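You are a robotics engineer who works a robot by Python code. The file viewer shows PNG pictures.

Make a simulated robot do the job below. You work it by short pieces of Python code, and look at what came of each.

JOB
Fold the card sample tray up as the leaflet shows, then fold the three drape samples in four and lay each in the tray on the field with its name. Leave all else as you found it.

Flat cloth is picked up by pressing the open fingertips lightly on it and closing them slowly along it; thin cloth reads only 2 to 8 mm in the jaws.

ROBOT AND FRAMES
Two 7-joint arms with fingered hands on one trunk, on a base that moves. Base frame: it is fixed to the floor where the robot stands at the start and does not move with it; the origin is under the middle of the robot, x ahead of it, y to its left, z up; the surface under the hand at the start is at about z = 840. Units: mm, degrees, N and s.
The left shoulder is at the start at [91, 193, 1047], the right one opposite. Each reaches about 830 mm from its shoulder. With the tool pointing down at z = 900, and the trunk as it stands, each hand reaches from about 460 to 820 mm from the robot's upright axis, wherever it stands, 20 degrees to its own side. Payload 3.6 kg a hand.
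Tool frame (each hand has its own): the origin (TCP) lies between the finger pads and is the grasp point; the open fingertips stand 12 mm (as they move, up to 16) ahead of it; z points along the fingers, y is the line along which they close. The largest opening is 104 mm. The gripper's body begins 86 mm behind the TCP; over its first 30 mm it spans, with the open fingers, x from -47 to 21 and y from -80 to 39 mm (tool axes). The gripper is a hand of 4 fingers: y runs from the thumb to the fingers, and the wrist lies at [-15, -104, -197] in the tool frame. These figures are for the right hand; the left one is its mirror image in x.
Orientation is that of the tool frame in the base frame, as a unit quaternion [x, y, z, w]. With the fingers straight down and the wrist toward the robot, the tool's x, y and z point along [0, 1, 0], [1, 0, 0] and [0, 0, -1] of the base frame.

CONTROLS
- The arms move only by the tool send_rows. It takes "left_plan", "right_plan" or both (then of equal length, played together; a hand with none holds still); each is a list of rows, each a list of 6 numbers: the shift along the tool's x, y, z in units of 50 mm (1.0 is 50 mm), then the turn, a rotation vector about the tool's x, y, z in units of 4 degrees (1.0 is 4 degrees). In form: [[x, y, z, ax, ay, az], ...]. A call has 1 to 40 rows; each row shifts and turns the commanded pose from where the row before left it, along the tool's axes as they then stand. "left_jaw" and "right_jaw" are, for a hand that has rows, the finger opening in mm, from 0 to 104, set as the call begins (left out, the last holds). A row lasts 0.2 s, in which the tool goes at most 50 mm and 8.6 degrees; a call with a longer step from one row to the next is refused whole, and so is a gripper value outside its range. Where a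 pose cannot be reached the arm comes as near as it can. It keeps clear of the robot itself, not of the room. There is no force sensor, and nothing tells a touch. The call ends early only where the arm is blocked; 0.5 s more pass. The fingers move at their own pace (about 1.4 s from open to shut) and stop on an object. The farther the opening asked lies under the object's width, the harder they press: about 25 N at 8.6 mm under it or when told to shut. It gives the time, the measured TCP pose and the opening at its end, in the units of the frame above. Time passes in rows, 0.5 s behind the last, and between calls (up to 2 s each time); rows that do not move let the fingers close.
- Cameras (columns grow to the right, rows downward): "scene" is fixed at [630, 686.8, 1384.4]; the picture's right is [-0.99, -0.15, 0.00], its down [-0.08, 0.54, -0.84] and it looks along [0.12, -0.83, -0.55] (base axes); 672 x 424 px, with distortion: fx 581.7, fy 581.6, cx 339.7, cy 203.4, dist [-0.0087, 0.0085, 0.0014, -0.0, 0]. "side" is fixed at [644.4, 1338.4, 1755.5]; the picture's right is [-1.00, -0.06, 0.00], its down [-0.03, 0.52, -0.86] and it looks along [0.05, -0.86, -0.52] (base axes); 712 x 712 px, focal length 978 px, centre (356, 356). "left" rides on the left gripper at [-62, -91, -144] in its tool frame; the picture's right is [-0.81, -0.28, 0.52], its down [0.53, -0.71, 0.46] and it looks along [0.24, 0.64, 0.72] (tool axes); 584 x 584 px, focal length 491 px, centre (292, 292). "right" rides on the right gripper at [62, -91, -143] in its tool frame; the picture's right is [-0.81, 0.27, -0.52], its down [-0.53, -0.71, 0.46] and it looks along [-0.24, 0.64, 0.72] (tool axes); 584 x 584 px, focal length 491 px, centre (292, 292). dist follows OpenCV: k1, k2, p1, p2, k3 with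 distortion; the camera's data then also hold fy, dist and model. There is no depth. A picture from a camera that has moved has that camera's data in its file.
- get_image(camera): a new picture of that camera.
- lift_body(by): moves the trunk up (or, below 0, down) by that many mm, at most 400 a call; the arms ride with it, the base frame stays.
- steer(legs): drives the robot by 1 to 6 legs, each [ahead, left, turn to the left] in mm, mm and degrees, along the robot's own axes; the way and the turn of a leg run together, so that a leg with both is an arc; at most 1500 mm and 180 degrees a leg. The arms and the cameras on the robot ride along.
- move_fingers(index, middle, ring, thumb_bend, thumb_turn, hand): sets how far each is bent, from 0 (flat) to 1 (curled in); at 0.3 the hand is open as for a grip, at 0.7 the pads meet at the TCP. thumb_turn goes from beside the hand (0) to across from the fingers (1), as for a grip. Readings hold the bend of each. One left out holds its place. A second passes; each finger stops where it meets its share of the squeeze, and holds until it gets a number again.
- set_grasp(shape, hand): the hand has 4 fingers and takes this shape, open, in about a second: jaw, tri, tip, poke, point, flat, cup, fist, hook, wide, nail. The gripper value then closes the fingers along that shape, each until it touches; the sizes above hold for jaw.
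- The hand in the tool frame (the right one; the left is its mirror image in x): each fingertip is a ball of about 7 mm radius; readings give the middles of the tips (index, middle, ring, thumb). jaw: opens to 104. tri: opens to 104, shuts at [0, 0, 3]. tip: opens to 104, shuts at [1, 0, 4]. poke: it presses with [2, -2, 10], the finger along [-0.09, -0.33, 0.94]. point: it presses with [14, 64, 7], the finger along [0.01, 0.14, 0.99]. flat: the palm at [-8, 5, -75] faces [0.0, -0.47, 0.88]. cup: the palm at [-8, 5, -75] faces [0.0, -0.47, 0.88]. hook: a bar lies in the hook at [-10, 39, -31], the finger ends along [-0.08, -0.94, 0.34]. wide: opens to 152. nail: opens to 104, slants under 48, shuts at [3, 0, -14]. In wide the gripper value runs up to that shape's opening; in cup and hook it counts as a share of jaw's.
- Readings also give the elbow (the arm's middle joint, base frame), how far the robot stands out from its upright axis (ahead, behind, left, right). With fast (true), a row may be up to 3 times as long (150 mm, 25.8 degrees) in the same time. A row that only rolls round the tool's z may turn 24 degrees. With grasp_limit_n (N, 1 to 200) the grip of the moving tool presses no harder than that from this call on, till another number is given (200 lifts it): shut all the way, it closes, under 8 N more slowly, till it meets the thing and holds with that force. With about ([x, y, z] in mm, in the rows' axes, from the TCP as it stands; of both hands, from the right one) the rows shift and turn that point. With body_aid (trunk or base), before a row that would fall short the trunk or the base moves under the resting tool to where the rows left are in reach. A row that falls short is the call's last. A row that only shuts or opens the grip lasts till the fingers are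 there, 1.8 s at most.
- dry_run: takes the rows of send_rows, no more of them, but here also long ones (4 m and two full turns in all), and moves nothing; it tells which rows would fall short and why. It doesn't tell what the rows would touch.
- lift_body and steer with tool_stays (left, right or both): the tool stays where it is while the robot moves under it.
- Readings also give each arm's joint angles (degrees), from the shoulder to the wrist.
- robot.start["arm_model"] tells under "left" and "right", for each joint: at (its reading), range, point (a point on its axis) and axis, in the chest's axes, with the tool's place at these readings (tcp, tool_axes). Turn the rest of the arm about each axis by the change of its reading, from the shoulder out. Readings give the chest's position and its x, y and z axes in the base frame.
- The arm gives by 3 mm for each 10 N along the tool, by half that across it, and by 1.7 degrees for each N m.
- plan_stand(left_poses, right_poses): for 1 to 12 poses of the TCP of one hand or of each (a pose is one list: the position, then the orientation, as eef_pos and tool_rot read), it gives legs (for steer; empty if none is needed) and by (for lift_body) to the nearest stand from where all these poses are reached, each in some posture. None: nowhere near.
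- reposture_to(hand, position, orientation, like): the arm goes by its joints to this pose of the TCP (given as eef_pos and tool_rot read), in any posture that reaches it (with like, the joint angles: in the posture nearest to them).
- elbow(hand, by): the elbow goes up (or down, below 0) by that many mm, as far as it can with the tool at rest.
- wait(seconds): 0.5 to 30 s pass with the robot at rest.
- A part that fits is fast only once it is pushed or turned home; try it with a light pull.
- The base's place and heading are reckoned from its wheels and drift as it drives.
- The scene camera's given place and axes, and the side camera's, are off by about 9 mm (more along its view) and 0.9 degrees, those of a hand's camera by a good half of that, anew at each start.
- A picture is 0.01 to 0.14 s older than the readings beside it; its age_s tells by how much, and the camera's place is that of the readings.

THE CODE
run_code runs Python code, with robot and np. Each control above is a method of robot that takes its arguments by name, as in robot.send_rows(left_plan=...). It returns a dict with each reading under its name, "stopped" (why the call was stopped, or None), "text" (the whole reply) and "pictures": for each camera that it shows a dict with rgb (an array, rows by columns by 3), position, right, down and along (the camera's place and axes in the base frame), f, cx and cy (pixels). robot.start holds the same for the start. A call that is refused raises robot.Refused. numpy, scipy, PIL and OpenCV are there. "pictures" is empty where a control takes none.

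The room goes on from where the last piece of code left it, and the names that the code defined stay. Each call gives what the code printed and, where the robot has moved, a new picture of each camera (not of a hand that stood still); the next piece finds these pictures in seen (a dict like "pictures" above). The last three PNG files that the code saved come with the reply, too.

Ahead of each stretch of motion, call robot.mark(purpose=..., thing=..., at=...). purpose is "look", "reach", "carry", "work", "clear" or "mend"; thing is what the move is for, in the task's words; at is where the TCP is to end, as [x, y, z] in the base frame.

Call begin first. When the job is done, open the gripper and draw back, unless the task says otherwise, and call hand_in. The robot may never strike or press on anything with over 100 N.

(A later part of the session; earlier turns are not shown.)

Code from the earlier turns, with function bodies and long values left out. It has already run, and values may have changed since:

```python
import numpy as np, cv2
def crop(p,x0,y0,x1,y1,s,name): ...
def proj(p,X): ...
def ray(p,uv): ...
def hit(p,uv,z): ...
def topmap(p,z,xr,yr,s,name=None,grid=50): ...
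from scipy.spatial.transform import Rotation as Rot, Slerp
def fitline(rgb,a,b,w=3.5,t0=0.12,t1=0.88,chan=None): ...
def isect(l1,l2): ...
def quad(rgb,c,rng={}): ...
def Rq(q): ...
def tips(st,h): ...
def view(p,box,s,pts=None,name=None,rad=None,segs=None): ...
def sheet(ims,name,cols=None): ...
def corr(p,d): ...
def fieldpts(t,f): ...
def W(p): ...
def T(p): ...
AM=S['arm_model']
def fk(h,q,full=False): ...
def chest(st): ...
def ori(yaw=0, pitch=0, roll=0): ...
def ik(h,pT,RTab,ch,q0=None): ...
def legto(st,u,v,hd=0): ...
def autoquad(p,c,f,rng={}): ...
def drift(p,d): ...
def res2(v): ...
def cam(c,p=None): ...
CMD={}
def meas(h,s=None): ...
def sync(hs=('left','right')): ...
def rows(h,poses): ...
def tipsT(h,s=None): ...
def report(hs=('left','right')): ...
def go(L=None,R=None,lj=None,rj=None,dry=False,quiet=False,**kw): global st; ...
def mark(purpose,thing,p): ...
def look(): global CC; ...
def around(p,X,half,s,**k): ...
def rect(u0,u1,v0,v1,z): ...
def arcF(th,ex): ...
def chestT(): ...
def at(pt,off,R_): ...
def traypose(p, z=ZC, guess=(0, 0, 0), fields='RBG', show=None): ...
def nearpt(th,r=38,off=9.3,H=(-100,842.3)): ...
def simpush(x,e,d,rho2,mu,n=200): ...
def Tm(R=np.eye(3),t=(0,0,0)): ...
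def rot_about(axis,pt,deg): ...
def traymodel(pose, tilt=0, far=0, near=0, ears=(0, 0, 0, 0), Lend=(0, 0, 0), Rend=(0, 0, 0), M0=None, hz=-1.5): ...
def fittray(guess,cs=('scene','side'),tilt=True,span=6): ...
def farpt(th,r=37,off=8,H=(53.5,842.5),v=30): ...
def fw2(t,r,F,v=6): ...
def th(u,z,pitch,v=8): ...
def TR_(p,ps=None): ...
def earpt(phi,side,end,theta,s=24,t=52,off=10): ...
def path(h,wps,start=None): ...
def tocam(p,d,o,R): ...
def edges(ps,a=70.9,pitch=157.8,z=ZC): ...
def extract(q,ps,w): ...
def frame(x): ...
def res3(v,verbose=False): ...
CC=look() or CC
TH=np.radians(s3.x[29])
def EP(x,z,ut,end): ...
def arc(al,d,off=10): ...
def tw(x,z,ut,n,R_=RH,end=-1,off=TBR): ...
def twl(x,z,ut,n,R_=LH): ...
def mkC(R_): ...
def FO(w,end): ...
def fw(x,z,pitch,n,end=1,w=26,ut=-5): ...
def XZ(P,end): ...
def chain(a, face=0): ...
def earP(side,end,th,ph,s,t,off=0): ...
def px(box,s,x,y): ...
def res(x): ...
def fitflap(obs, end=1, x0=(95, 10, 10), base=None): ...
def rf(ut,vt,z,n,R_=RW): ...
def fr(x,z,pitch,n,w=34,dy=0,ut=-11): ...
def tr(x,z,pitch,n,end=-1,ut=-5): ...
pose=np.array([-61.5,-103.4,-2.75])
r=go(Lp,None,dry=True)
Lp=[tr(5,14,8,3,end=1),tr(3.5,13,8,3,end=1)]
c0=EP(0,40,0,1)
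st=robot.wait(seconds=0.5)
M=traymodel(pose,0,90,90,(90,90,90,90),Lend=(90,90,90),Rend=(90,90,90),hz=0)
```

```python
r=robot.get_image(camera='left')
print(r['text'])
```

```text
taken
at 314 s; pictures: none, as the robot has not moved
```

```python
tgt=np.array([8,-25,0.])
def rigid(h,f,dz):
    p,R=CMD0[h]; Rz=Rot.from_euler('z',f*(tgt[2]-pose[2]),degrees=True).as_matrix()
    c=np.r_[pose[:2],0]; c2=c+f*np.r_[tgt[:2]-pose[:2],0]
    return (Rz@(p-c)+c2+[0,0,dz],Rz@R)
CMD0=dict(CMD)
wp={h:[rigid(h,0.05,7)+(2,),rigid(h,0.5,10)+(3,),rigid(h,0.97,6)+(3,),rigid(h,1,-3.5)+(3,)] for h in('left','right')}
r=go(wp['left'],wp['right'],dry=True)
if 'every row' in r['text']:
    mark('carry','card sample tray',wp['right'][-1][0])
    go(wp['left'],wp['right'])
    pose=tgt.copy()
    look()
    print(XZ(tipsT('left'),1),XZ(tipsT('right'),-1))
    print(fittray(pose,tilt=False,span=4))
```

```text
left rows 11 max step [18.4  0.4]
right rows 11 max step [21.2  0.4]
every row is in reach
left fingertips at the last pose, as now bent (base frame): [[689.0, 38.0, 852.0], [705.0, 32.0, 853.0], [721.0, 25.0, 855.0], [701.0, 53.0, 856.0]]
right fingertips at the last pose, as now bent (base frame): [[537.0, -406.0, 852.0], [549.0, -409.0, 853.0], [565.0, -415.0, 854.0], [534.0, -424.0, 854.0]]
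t 316.5 stopped None
left pos [  2.8 215.1 857.8] err [-0.2 -3.   2.3] rot err [ 0.2 -0.2 -0.3] open 11.3 q [115.1, 44.1, -67.6, 72.6, 103.8, -88.5, -61.7]
   tips [[-4.3, 206.4, 853.8], [13.5, 205.1, 854.7], [29.4, 205.2, 857.6], [3.1, 225.7, 858.4]] tool [[-7.0, 9.2, 2.7], [10.8, 10.2, 1.7], [26.7, 9.7, -1.1], [0.3, -10.6, 0.9]]
right pos [   5.8 -271.1  858.3] err [ 1.4 -1.8  3.3] rot err [-0.3 -0.5 -0.3] open 9.3 q [109.3, 43.6, -53.8, 65.7, 96.2, -97.7, -69.5]
   tips [[-2.4, -265.8, 857.0], [16.7, -264.3, 857.5], [34.2, -264.4, 858.3], [5.8, -283.5, 857.7]] tool [[8.2, 5.4, 0.5], [-10.9, 6.8, -0.1], [-28.4, 6.5, -0.7], [0.1, -12.2, 2.4]]
>> left joints allow a turn about the tool's z of: [90.0, -240.0]
>> right joints allow a turn about the tool's z of: [250.0, -40.0]
[[ 15.6  10.8 -12.3]
 [ 16.9  11.7   5.5]
 [ 16.8  14.6  21.4]
 [ -3.7  15.4  -4.9]] [[  6.2  14.  -10.4]
 [  7.7  14.5   8.7]
 [  7.6  15.3  26.2]
 [-11.5  14.7  -2.2]]
(array([  7.8 , -29.5 ,   0.19]), np.float64(-9.6))
at 316 s; pictures: scene, right, left, side
```

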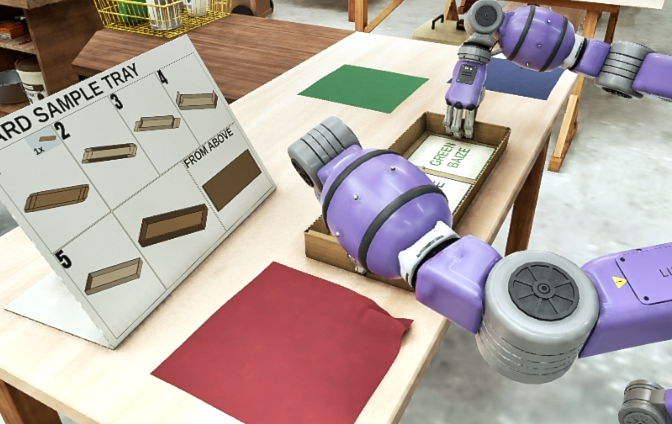

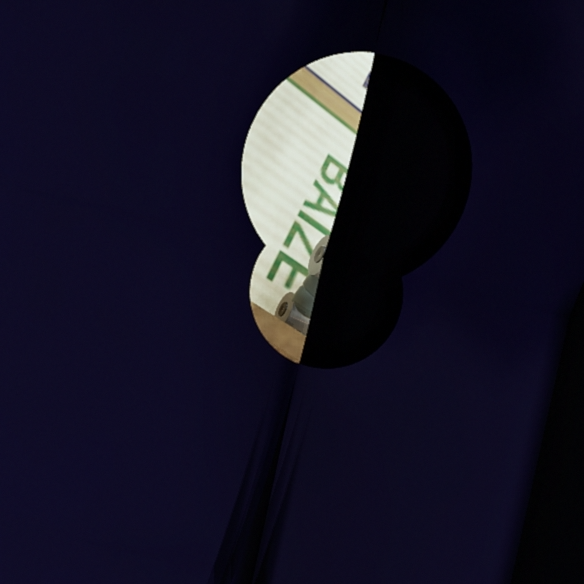

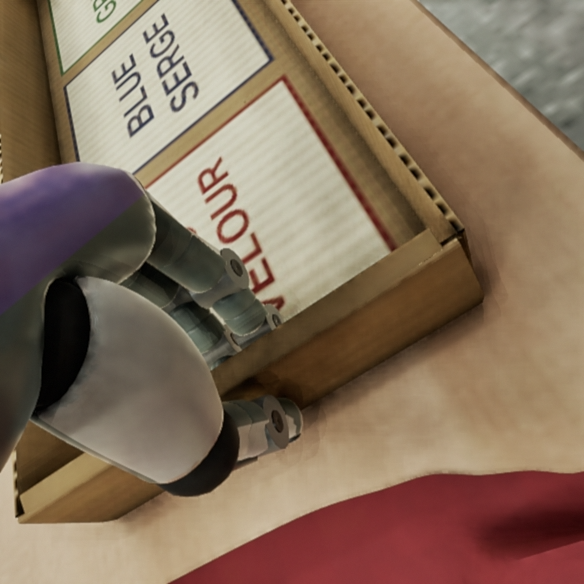

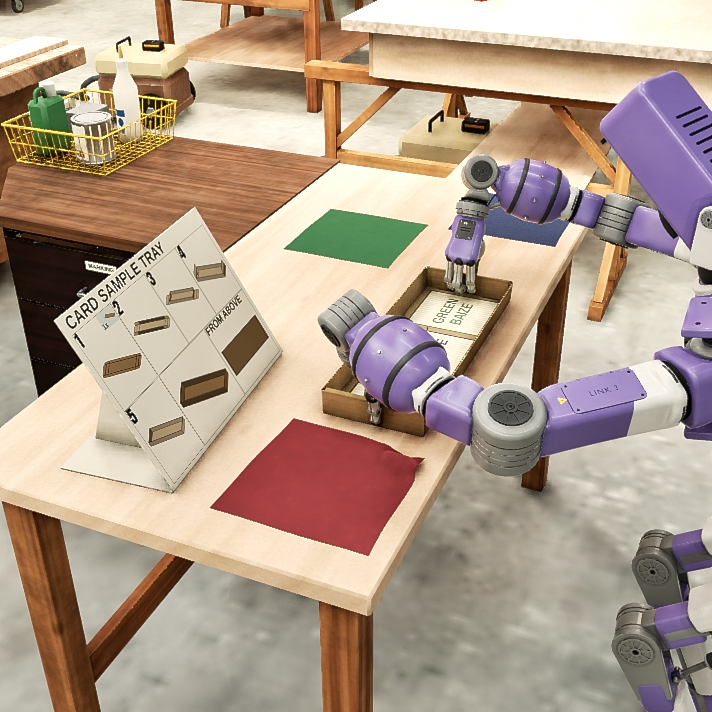

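```python
pose=np.array([7.8,-29.,0.15])
Lp=[tr(4,15,8,2,end=1),tr(4,20,6,2,end=1)]
Rp=[tr(4,15,8,2,end=-1),tr(4,20,6,2,end=-1)]
mark('clear','card sample tray',Rp[-1][0])
go(Lp,Rp,lj=44,rj=44)
look()
print(XZ(tipsT('left'),1),XZ(tipsT('right'),-1))
M=traymodel(pose,0,90,90,(90,90,90,90),Lend=(90,90,90),Rend=(90,90,90),hz=0)
c0=EP(0,20,0,-1)
sheet([around(CC['scene'],c0,60,7.5),around(CC['side'],c0,60,7.5),around(CC['scene'],c0,60,7.5,segs=list(M.values())),around(CC['side'],c0,60,7.5,segs=list(M.values()))],'e.png',2)
```

```text
t 318.4 stopped None
left pos [  1.7 210.8 866.4] err [-0.4 -2.9  0.4] rot err [ 0.3 -0.2  0. ] open 44.2 q [115.0, 44.5, -66.4, 73.5, 105.0, -88.3, -60.6]
   tips [[-4.4, 182.6, 858.5], [12.9, 183.3, 859.7], [28.3, 182.2, 863.6], [2.2, 240.9, 866.0]] tool [[-6.3, 28.8, 4.7], [11.1, 28.1, 3.7], [26.5, 28.8, -0.3], [0.5, -29.9, 3.7]]
right pos [   2.9 -271.6  866. ] err [-0.5  0.1  0. ] rot err [-0.3 -0.1  0.1] open 42.6 q [109.4, 43.9, -52.7, 65.1, 97.8, -98.7, -69.8]
   tips [[-3.1, -242.6, 858.9], [13.7, -243.6, 858.7], [31.5, -241.6, 862.2], [2.9, -301.9, 866.3]] tool [[5.9, 29.6, 3.9], [-10.9, 28.5, 4.2], [-28.7, 30.1, 0.6], [0.2, -30.2, 3.0]]
>> left joints allow a turn about the tool's z of: [90.0, -240.0]
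>> right joints allow a turn about the tool's z of: [250.0, -40.0]
[[ 35.3  15.5 -11.7]
 [ 34.7  16.7   5.7]
 [ 35.9  20.6  21.1]
 [-22.9  23.   -4.9]] [[ 33.4  15.9 -11.5]
 [ 32.4  15.7   5.3]
 [ 34.4  19.2  23.1]
 [-25.9  23.3  -5.6]]
at 318 s; pictures: scene, right, left, side, e.png
```

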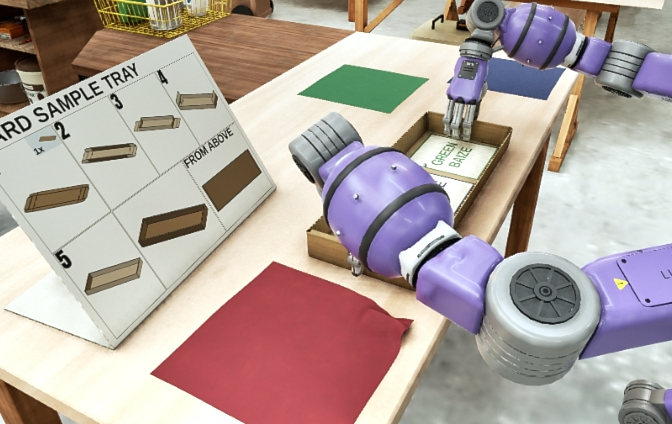

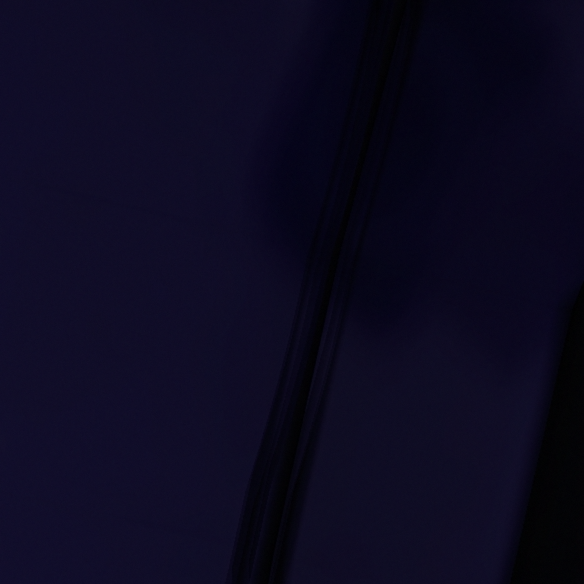

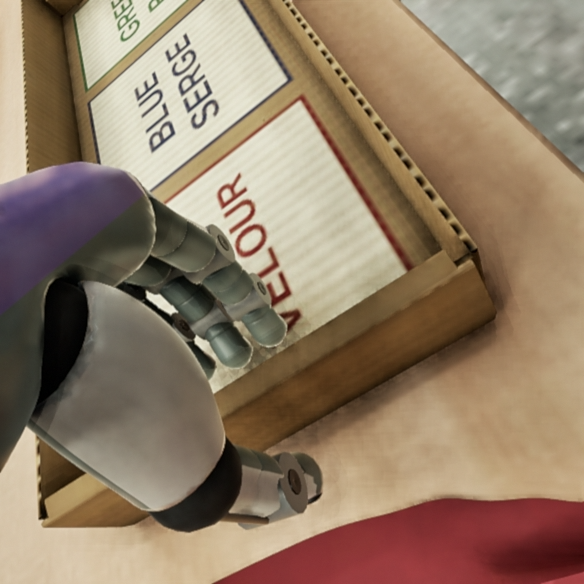

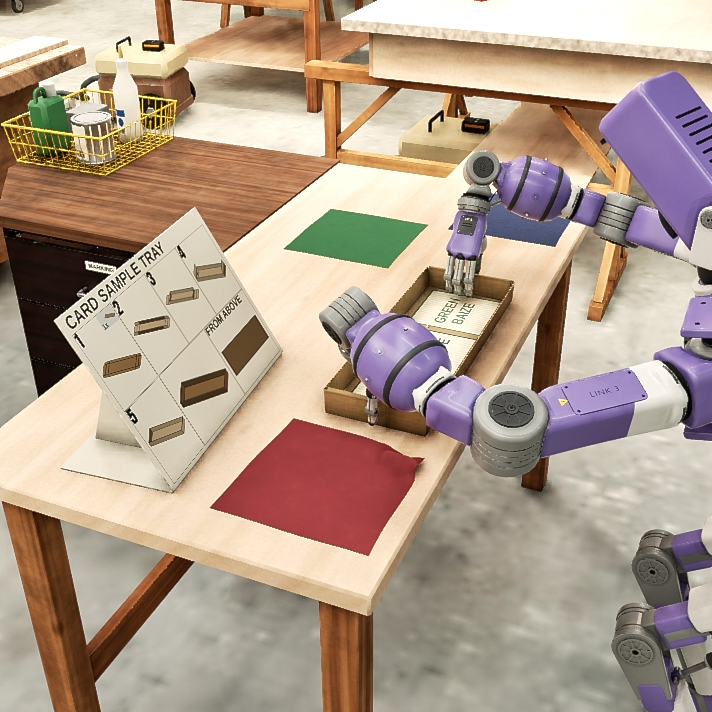

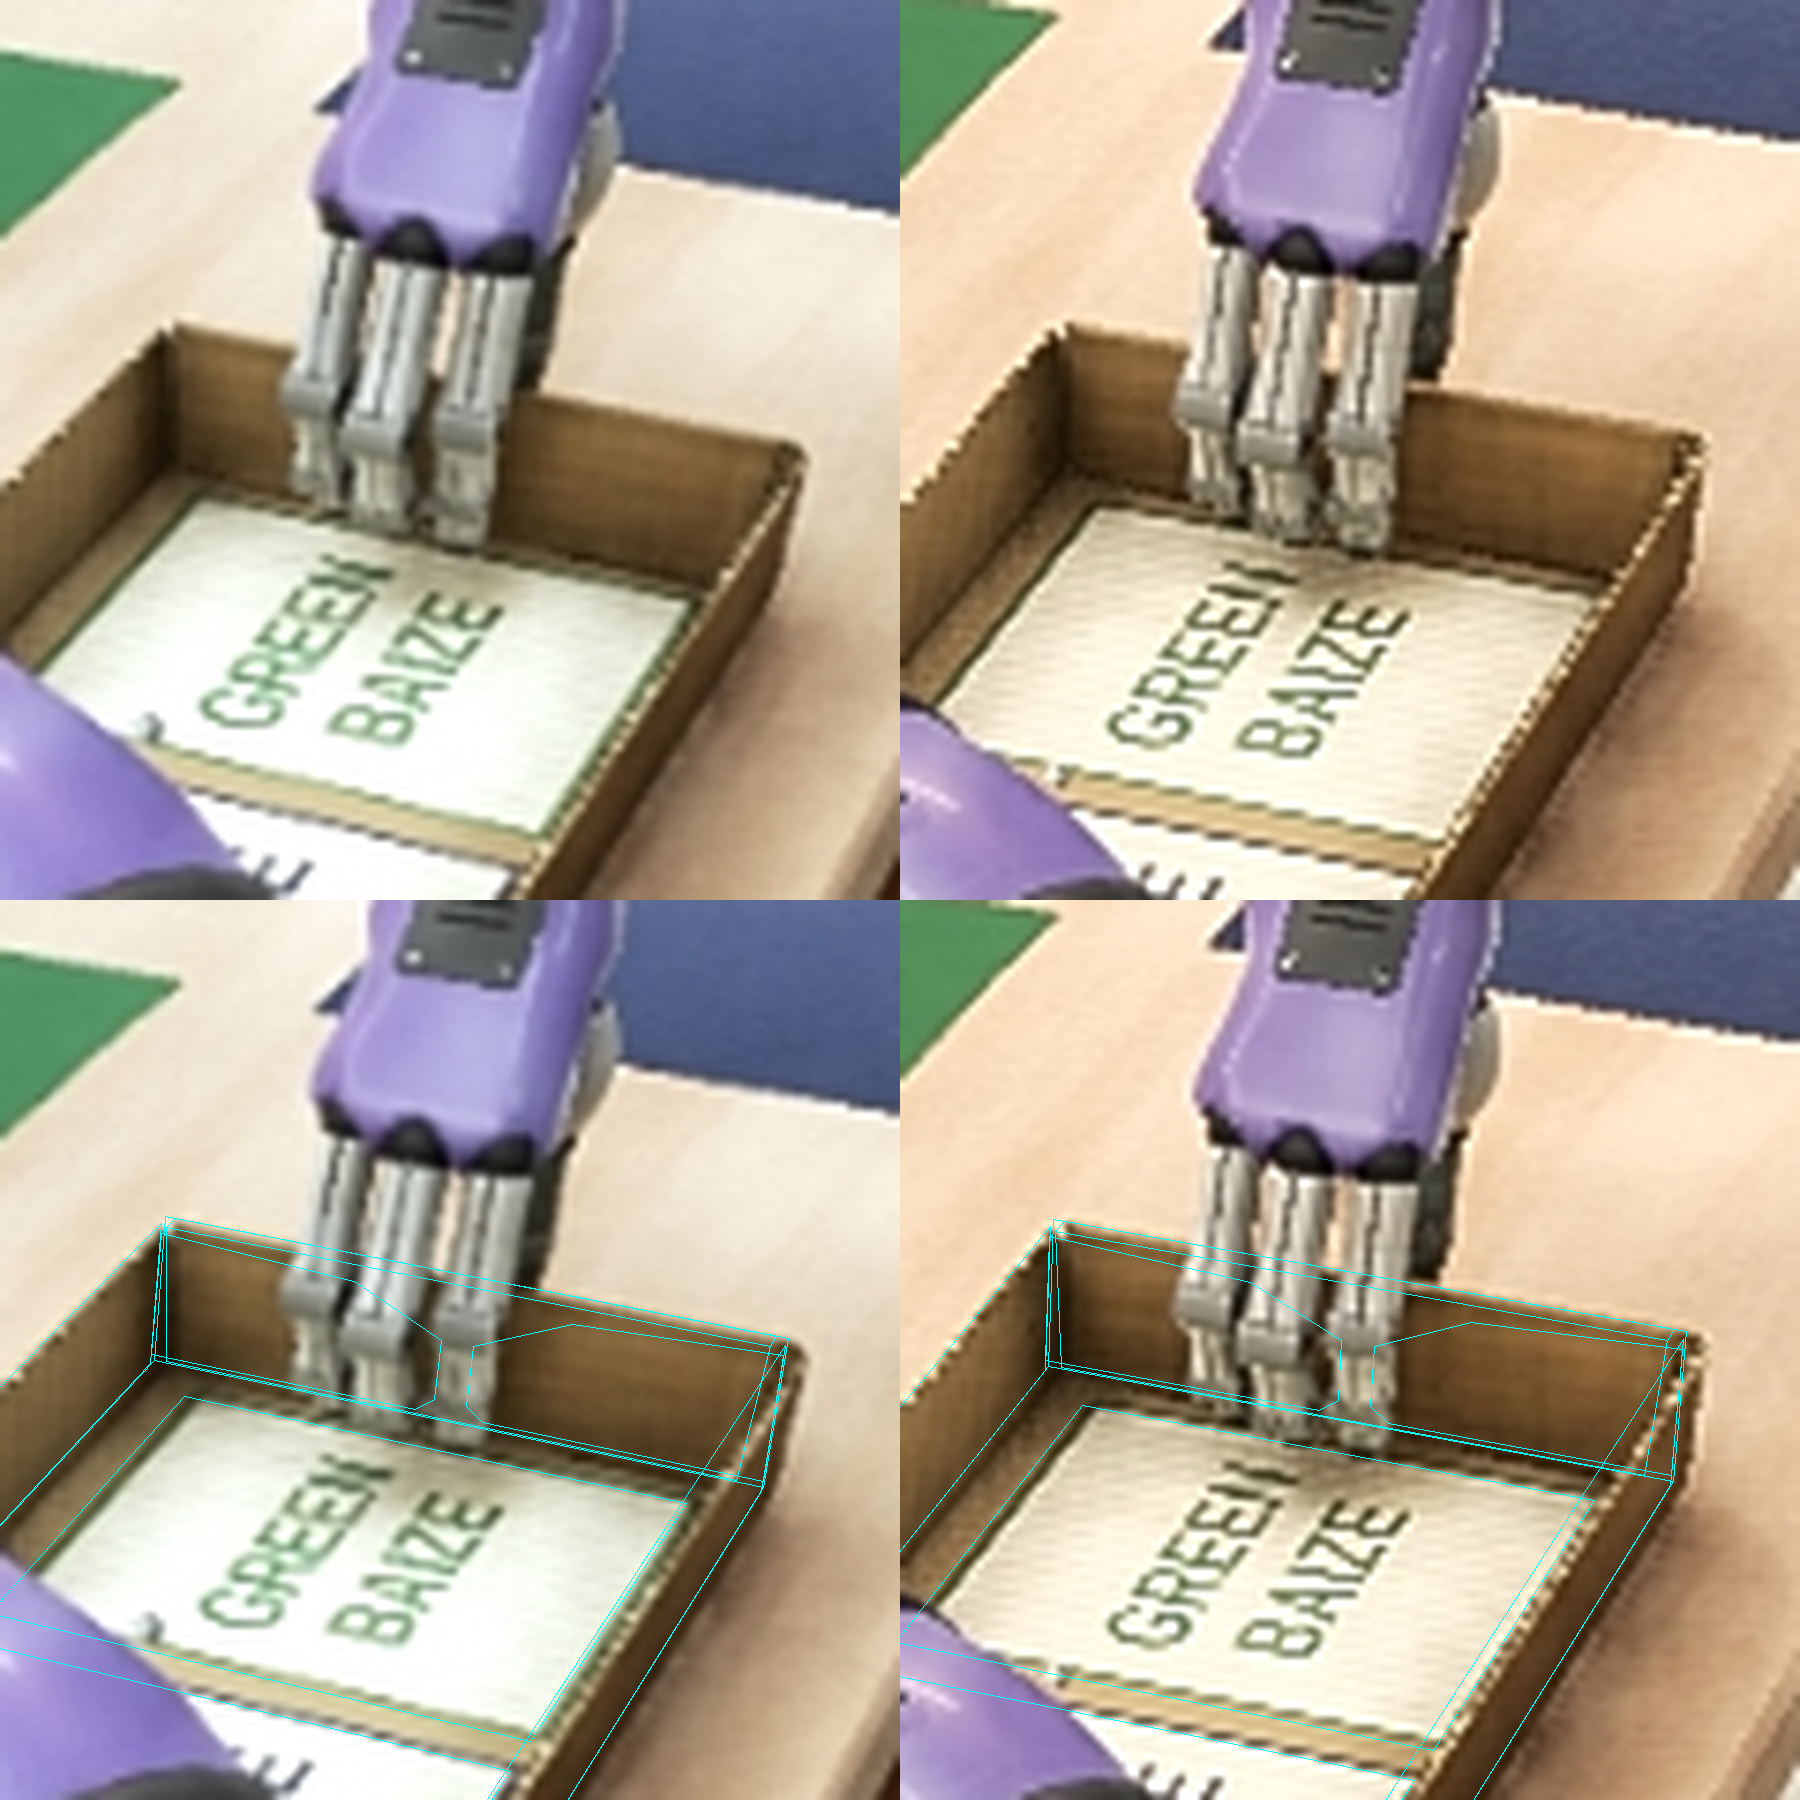

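```python
print(fittray(pose,tilt=False,span=4), fittray(pose,cs=('left',),tilt=False,span=4))
print([AM[h]['range'] for h in('left','right')])
cp,cR=chestT(); print(cp.round(1), T(np.r_[st['robot x, y, heading'][:2],0]).round(1), st['robot x, y, heading'], np.degrees(TH))
ims=[topmap(CC[c],842,(-150,260),(200,580),2.3,grid=50) for c in('scene','side')]
sheet(ims,'e.png')
def test(h,p,R,bu,bv,q0=None):
    b=T(np.r_[st['robot x, y, heading'][:2],0]); ch=(cp+[bu-b[0],bv-b[1],0],cR)
    q,e,m=ik(h,p,R,ch,q0); return q.round(0).tolist(),round(e,1),round(m,0)
for bu in(-590,-550):
  for bv in(300,381):
    print(bu,bv)
    for h,p,R in[('left',(18,466,851),ori(0)),('right',(18,296,851),ori(0)),('left',(75,466,985),ori(0,-10)),('right',(75,296,985),ori(0,-10)),('left',(-35,466,865),ori(0,-20)),('right',(-35,296,865),ori(0,-20)),('right',(0,381,853),ori(90)),('right',(0,300,1000),ori(90,-10)),('right',(5,90,868),ori(90,-20))]:
        print('  ',h,p,test(h,p,R,bu,bv))
```

```text
(array([ 5.640e+00, -3.244e+01, -1.000e-02]), np.float64(-9.6)) (array([  5.58, -30.35,  -0.37]), np.float64(-19.7))
[[[-66.0, 170.0], [-23.0, 147.0], [-147.0, 147.0], [2.0, 144.0], [-164.0, 164.0], [-115.0, 115.0], [-172.0, 172.0]], [[-66.0, 170.0], [-23.0, 147.0], [-147.0, 147.0], [2.0, 144.0], [-164.0, 164.0], [-115.0, 115.0], [-172.0, 172.0]]]
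[-507.3    1.2 1058.8] [-582.8   -0.     0. ] [74.0, 37.7, -19.9] -19.664192776408186
-590 300
   left (18, 466, 851) ([111.0, 47.0, -70.0, 105.0, 52.0, -80.0, 56.0], np.float64(0.0), np.float64(35.0))
   right (18, 296, 851) ([122.0, 22.0, -86.0, 95.0, 52.0, -82.0, 74.0], np.float64(0.0), np.float64(33.0))
   left (75, 466, 985) ([121.0, 40.0, -62.0, 95.0, 52.0, -84.0, 47.0], np.float64(0.0), np.float64(31.0))
   right (75, 296, 985) ([131.0, 18.0, -77.0, 84.0, 52.0, -84.0, 63.0], np.float64(0.0), np.float64(31.0))
   left (-35, 466, 865) ([98.0, 57.0, -66.0, 132.0, 26.0, -80.0, 71.0], np.float64(0.0), np.float64(12.0))
   right (-35, 296, 865) ([119.0, 27.0, -90.0, 121.0, 27.0, -93.0, 92.0], np.float64(0.0), np.float64(22.0))
   right (0, 381, 853) ([115.0, 10.0, -69.0, 63.0, 96.0, -74.0, -42.0], np.float64(0.0), np.float64(33.0))
   right (0, 300, 1000) ([123.0, 21.0, -58.0, 67.0, 108.0, -84.0, -43.0], np.float64(0.0), np.float64(31.0))
   right (5, 90, 868) ([103.0, 42.0, -49.0, 59.0, 119.0, -90.0, -76.0], np.float64(0.0), np.float64(25.0))
-590 381
   left (18, 466, 851) ([119.0, 36.0, -82.0, 103.0, 52.0, -81.0, 68.0], np.float64(0.0), np.float64(34.0))
   right (18, 296, 851) ([118.0, 35.0, -80.0, 102.0, 51.0, -82.0, 66.0], np.float64(0.0), np.float64(33.0))
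   left (75, 466, 985) ([129.0, 31.0, -74.0, 92.0, 53.0, -83.0, 58.0], np.float64(0.0), np.float64(32.0))
   right (75, 296, 985) ([129.0, 30.0, -74.0, 91.0, 53.0, -83.0, 58.0], np.float64(0.0), np.float64(32.0))
   left (-35, 466, 865) ([108.0, 42.0, -77.0, 129.0, 23.0, -90.0, 80.0], np.float64(0.0), np.float64(15.0))
   right (-35, 296, 865) ([106.0, 42.0, -75.0, 128.0, 23.0, -90.0, 78.0], np.float64(0.0), np.float64(16.0))
   right (0, 381, 853) ([113.0, 22.0, -68.0, 71.0, 99.0, -76.0, -45.0], np.float64(0.0), np.float64(39.0))
   right (0, 300, 1000) ([123.0, 31.0, -58.0, 68.0, 114.0, -88.0, -49.0], np.float64(0.0), np.float64(27.0))
   right (5, 90, 868) ([110.0, 43.0, -54.0, 40.0, 121.0, -101.0, -89.0], np.float64(0.0), np.float64(14.0))
-550 300
   left (18, 466, 851) ([114.0, 52.0, -76.0, 115.0, 53.0, -80.0, 63.0], np.float64(0.0), np.float64(29.0))
   right (18, 296, 851) ([125.0, 25.0, -89.0, 105.0, 53.0, -85.0, 81.0], np.float64(0.0), np.float64(30.0))
   left (75, 466, 985) ([124.0, 46.0, -67.0, 105.0, 55.0, -85.0, 54.0], np.float64(0.0), np.float64(30.0))
   right (75, 296, 985) ([134.0, 22.0, -80.0, 95.0, 54.0, -87.0, 71.0], np.float64(0.0), np.float64(28.0))
   left (-35, 466, 865) ([93.0, 60.0, -62.0, 140.0, 24.0, -85.0, 73.0], np.float64(0.0), np.float64(4.0))
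   right (-35, 296, 865) ([124.0, 26.0, -96.0, 129.0, 29.0, -98.0, 100.0], np.float64(0.0), np.float64(15.0))
   right (0, 381, 853) ([113.0, 15.0, -70.0, 78.0, 94.0, -72.0, -32.0], np.float64(0.0), np.float64(38.0))
   right (0, 300, 1000) ([121.0, 27.0, -58.0, 81.0, 109.0, -81.0, -35.0], np.float64(0.0), np.float64(34.0))
   right (5, 90, 868) ([96.0, 50.0, -46.0, 74.0, 120.0, -87.0, -71.0], np.float64(0.0), np.float64(28.0))
-550 381
   left (18, 466, 851) ([119.0, 39.0, -81.0, 113.0, 51.0, -85.0, 73.0], np.float64(0.0), np.float64(30.0))
   right (18, 296, 851) ([121.0, 39.0, -84.0, 112.0, 52.0, -83.0, 74.0], np.float64(0.0), np.float64(32.0))
   left (75, 466, 985) ([131.0, 35.0, -76.0, 102.0, 55.0, -86.0, 65.0], np.float64(0.0), np.float64(29.0))
   right (75, 296, 985) ([131.0, 35.0, -76.0, 102.0, 55.0, -86.0, 64.0], np.float64(0.0), np.float64(29.0))
   left (-35, 466, 865) ([112.0, 44.0, -84.0, 137.0, 24.0, -95.0, 87.0], np.float64(0.0), np.float64(7.0))
   right (-35, 296, 865) ([111.0, 44.0, -82.0, 137.0, 24.0, -95.0, 86.0], np.float64(0.0), np.float64(7.0))
   right (0, 381, 853) ([112.0, 27.0, -68.0, 85.0, 98.0, -74.0, -37.0], np.float64(0.0), np.float64(41.0))
   right (0, 300, 1000) ([120.0, 37.0, -57.0, 82.0, 114.0, -85.0, -42.0], np.float64(0.0), np.float64(30.0))
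   right (5, 90, 868) ([102.0, 53.0, -50.0, 60.0, 125.0, -95.0, -82.0], np.float64(0.0), np.float64(20.0))
at 318 s; pictures: e.png
```

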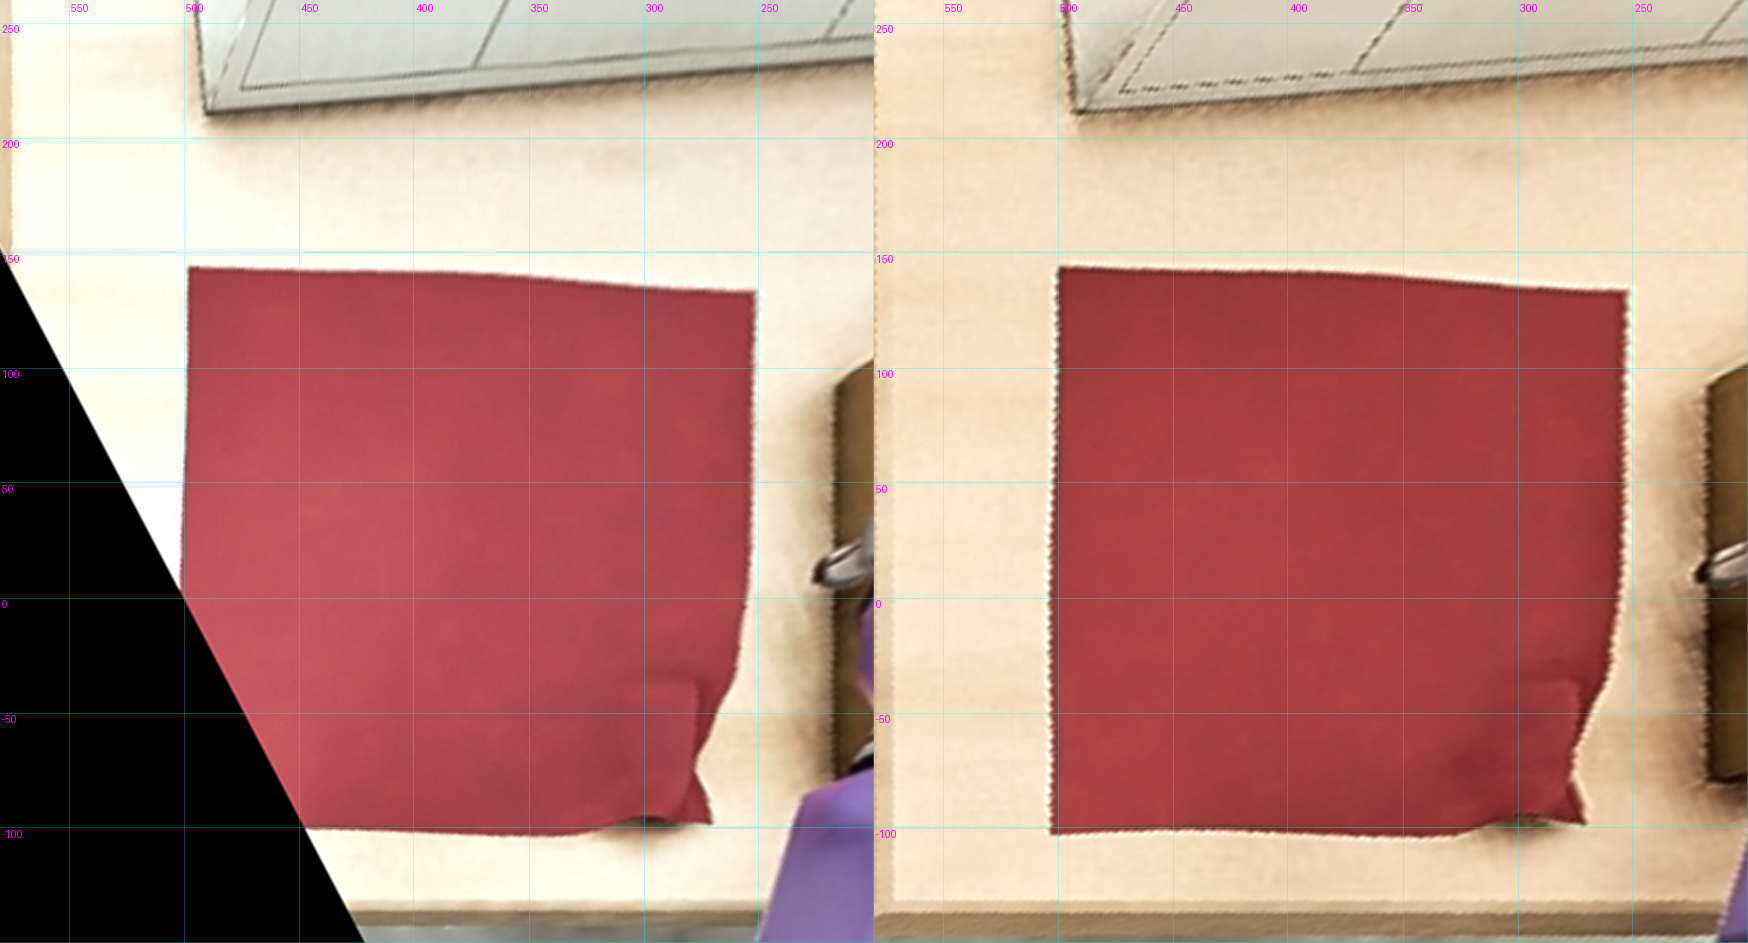

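```python
pose=np.array([5.6,-31.,-0.15])
def tp(end,dx):
    return [fw(28+dx,52,3,2,end=end,w=44),fw(8+dx,60,2,2,end=end,w=44),fw(3+dx,56,2,1,end=end,w=44),fw(3+dx,47,2,3,end=end,w=44)]
Lp=tp(1,-2.7); Rp=tp(-1,0)
r=go(Lp,Rp,dry=True)
if 'every row' in r['text']:
    mark('work','end walls of the tray',Rp[-1][0])
    go(Lp,Rp)
    look()
    print(XZ(tipsT('left'),1),XZ(tipsT('right'),-1))
    sheet([around(CC['scene'],EP(0,20,0,-1),60,7.5),around(CC['side'],EP(0,20,0,-1),60,7.5),around(CC['scene'],EP(0,20,0,1),75,6),around(CC['side'],EP(0,20,0,1),75,6)],'e.png',2)
```

```text
left rows 8 max step [18.5  1.5]
right rows 8 max step [18.6  1.5]
every row is in reach
left fingertips at the last pose, as now bent (base frame): [[690.0, 45.0, 890.0], [706.0, 39.0, 890.0], [721.0, 33.0, 894.0], [715.0, 98.0, 893.0]]
right fingertips at the last pose, as now bent (base frame): [[525.0, -415.0, 891.0], [541.0, -421.0, 891.0], [557.0, -425.0, 895.0], [511.0, -473.0, 894.0]]
t 320.5 stopped None
left pos [  1.4 241.1 899.2] err [ 0.1 -3.4  4.2] rot err [-0.1 -0.2 -0. ] open 43.8 q [117.5, 46.8, -64.5, 68.3, 110.2, -92.6, -65.9]
   tips [[-4.3, 213.5, 895.3], [12.5, 213.1, 894.6], [27.8, 212.3, 898.7], [2.0, 271.1, 896.5]] tool [[-5.7, 27.8, 3.0], [11.1, 28.1, 3.7], [26.5, 28.8, -0.3], [0.5, -29.9, 3.7]]
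right pos [-5.000e-01 -3.027e+02  8.977e+02] err [-0.4  1.1  2.7] rot err [ 0.2 -0.4  0.1] open 43.3 q [112.0, 45.3, -49.1, 58.6, 100.6, -103.6, -74.3]
   tips [[-6.3, -273.3, 892.8], [9.9, -275.3, 894.3], [28.2, -272.7, 896.4], [-0.7, -333.0, 895.6]] tool [[5.9, 29.6, 3.9], [-10.4, 27.5, 2.6], [-28.7, 30.1, 0.6], [0.2, -30.2, 3.0]]
>> left joints allow a turn about the tool's z of: [40.0, -250.0]
>> right joints allow a turn about the tool's z of: [250.0, -30.0]
[[  2.6  52.3 -10.6]
 [  2.8  51.6   6.2]
 [  3.7  55.7  21.6]
 [-55.1  53.5  -4.4]] [[  4.7  49.8 -11.3]
 [  2.7  51.3   5. ]
 [  5.4  53.4  23.3]
 [-55.   52.6  -5.5]]
at 320 s; pictures: scene, right, left, side, e.png
```

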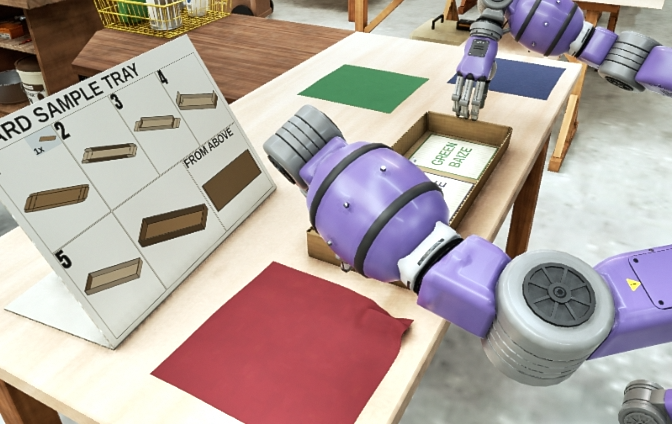

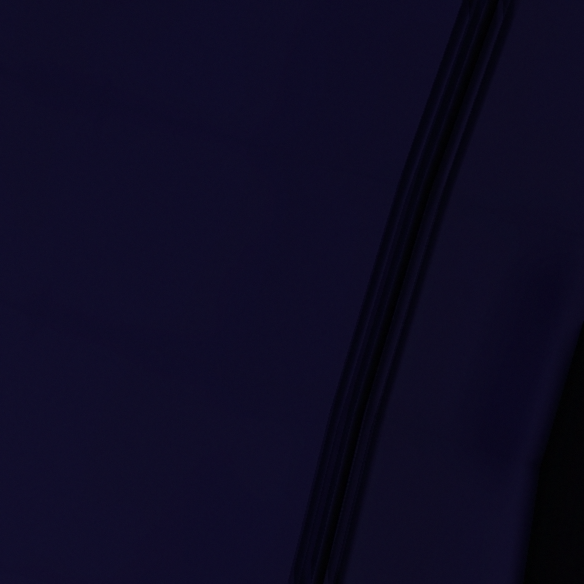

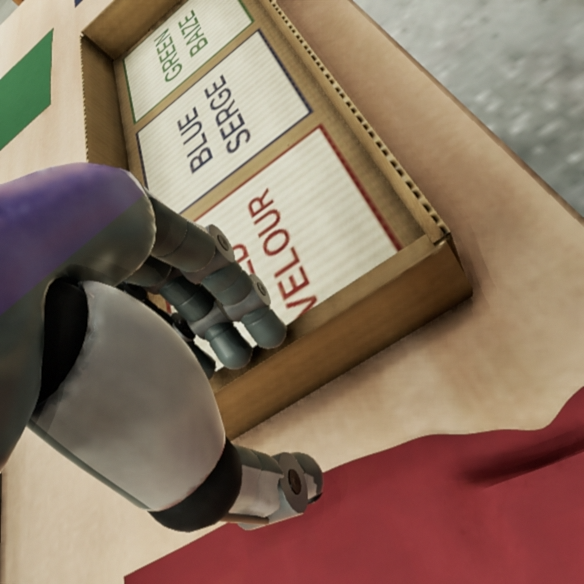

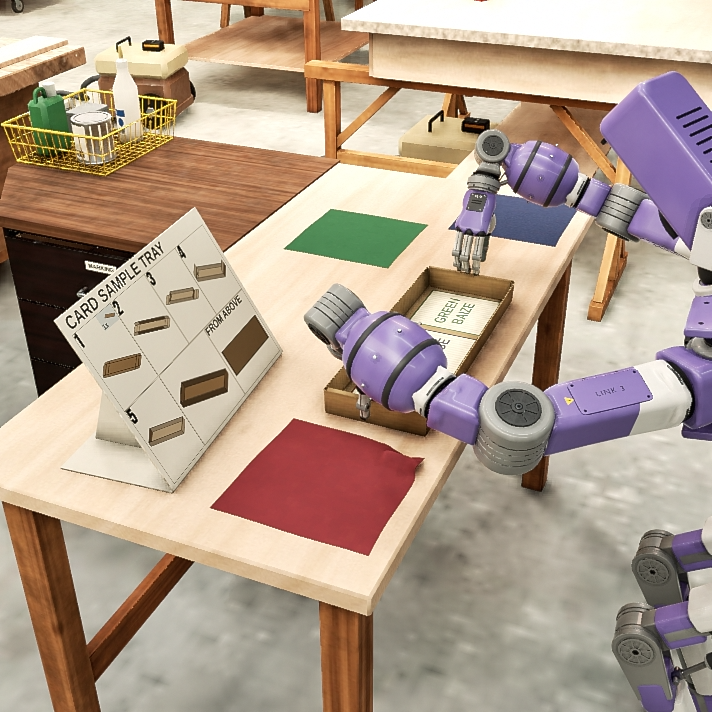

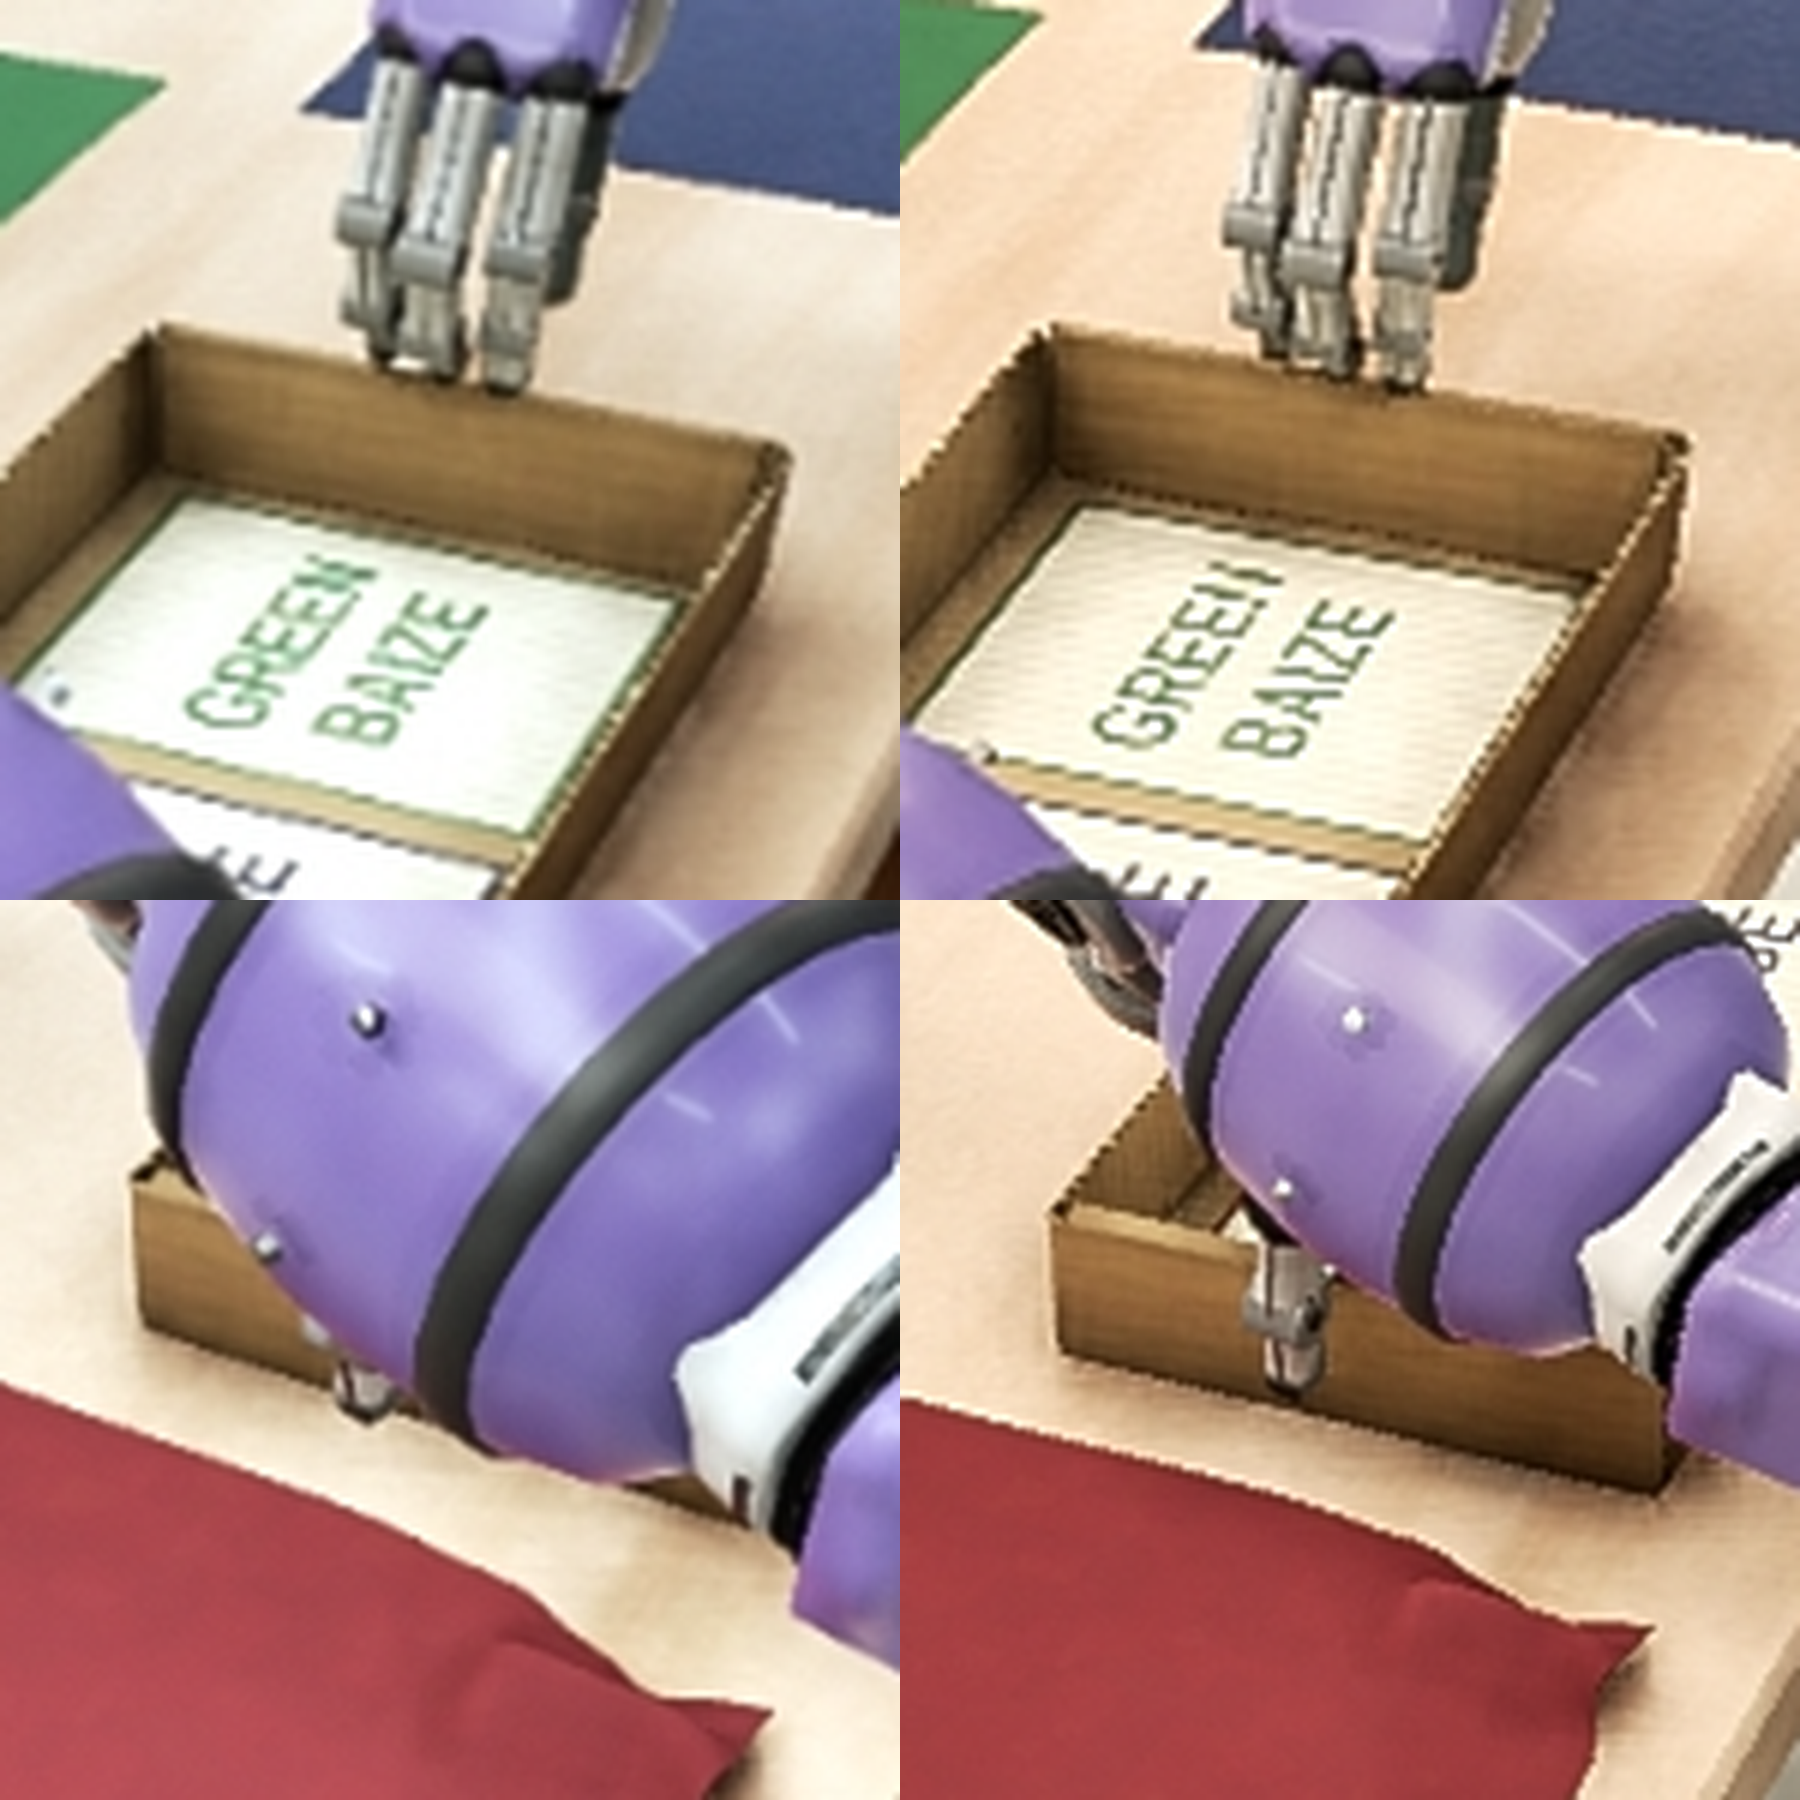

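```python
Lp=[((2,240,920),ori(-84,0),2),((10,185,950),ori(-45,-8),6)]
Rp=[((1,-298,920),ori(84,0),2),((10,-160,950),ori(45,-8),6)]
r=go(Lp,Rp,dry=True)
if 'every row' in r['text']:
    mark('reach','red velour sample',(18,292,870))
    go(Lp,Rp,lj=48,rj=48)
    look()
    M=traymodel(pose,0,90,90,(90,90,90,90),Lend=(90,90,90),Rend=(90,90,90),hz=0)
    sheet([view(CC['right'],(0,0,584,584),1.6),view(CC['left'],(0,0,584,584),1.6)],'e.png')
```

```text
left rows 8 max step [12.9  6.6]
right rows 8 max step [30.3  6.6]
every row is in reach
left fingertips at the last pose, as now bent (base frame): [[699.0, -17.0, 951.0], [715.0, -11.0, 950.0], [730.0, -4.0, 954.0], [680.0, 37.0, 943.0]]
right fingertips at the last pose, as now bent (base frame): [[602.0, -294.0, 950.0], [608.0, -310.0, 951.0], [617.0, -324.0, 955.0], [552.0, -325.0, 943.0]]
t 322.6 stopped None
left pos [  9.3 181.7 948.8] err [-0.7 -3.3 -1.2] rot err [ 0.1 -0.4  0.1] open 48.4 q [117.9, 57.2, -64.6, 99.1, 91.8, -64.2, -4.3]
   tips [[27.6, 154.6, 949.4], [39.0, 167.4, 949.0], [50.5, 179.6, 952.7], [-13.1, 204.3, 940.8]] tool [[-6.2, 31.9, 3.9], [10.9, 30.9, 4.3], [27.6, 30.9, 0.7], [0.1, -32.6, 3.4]]
right pos [   9.5 -158.9  951.1] err [-0.5  1.1  1.1] rot err [ 0.1 -0.1 -0.1] open 48.4 q [108.1, 49.8, -49.8, 98.9, 83.7, -72.7, -2.0]
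   tips [[27.7, -132.4, 951.4], [39.5, -145.5, 952.2], [50.8, -157.2, 955.5], [-13.0, -180.4, 944.2]] tool [[5.9, 31.3, 4.2], [-11.7, 30.6, 3.3], [-28.0, 30.8, 0.0], [0.6, -31.8, 2.4]]
>> left joints allow a turn about the tool's z of: [100.0, -200.0]
>> right joints allow a turn about the tool's z of: [200.0, -100.0]
at 323 s; pictures: scene, right, left, side, e.png
```

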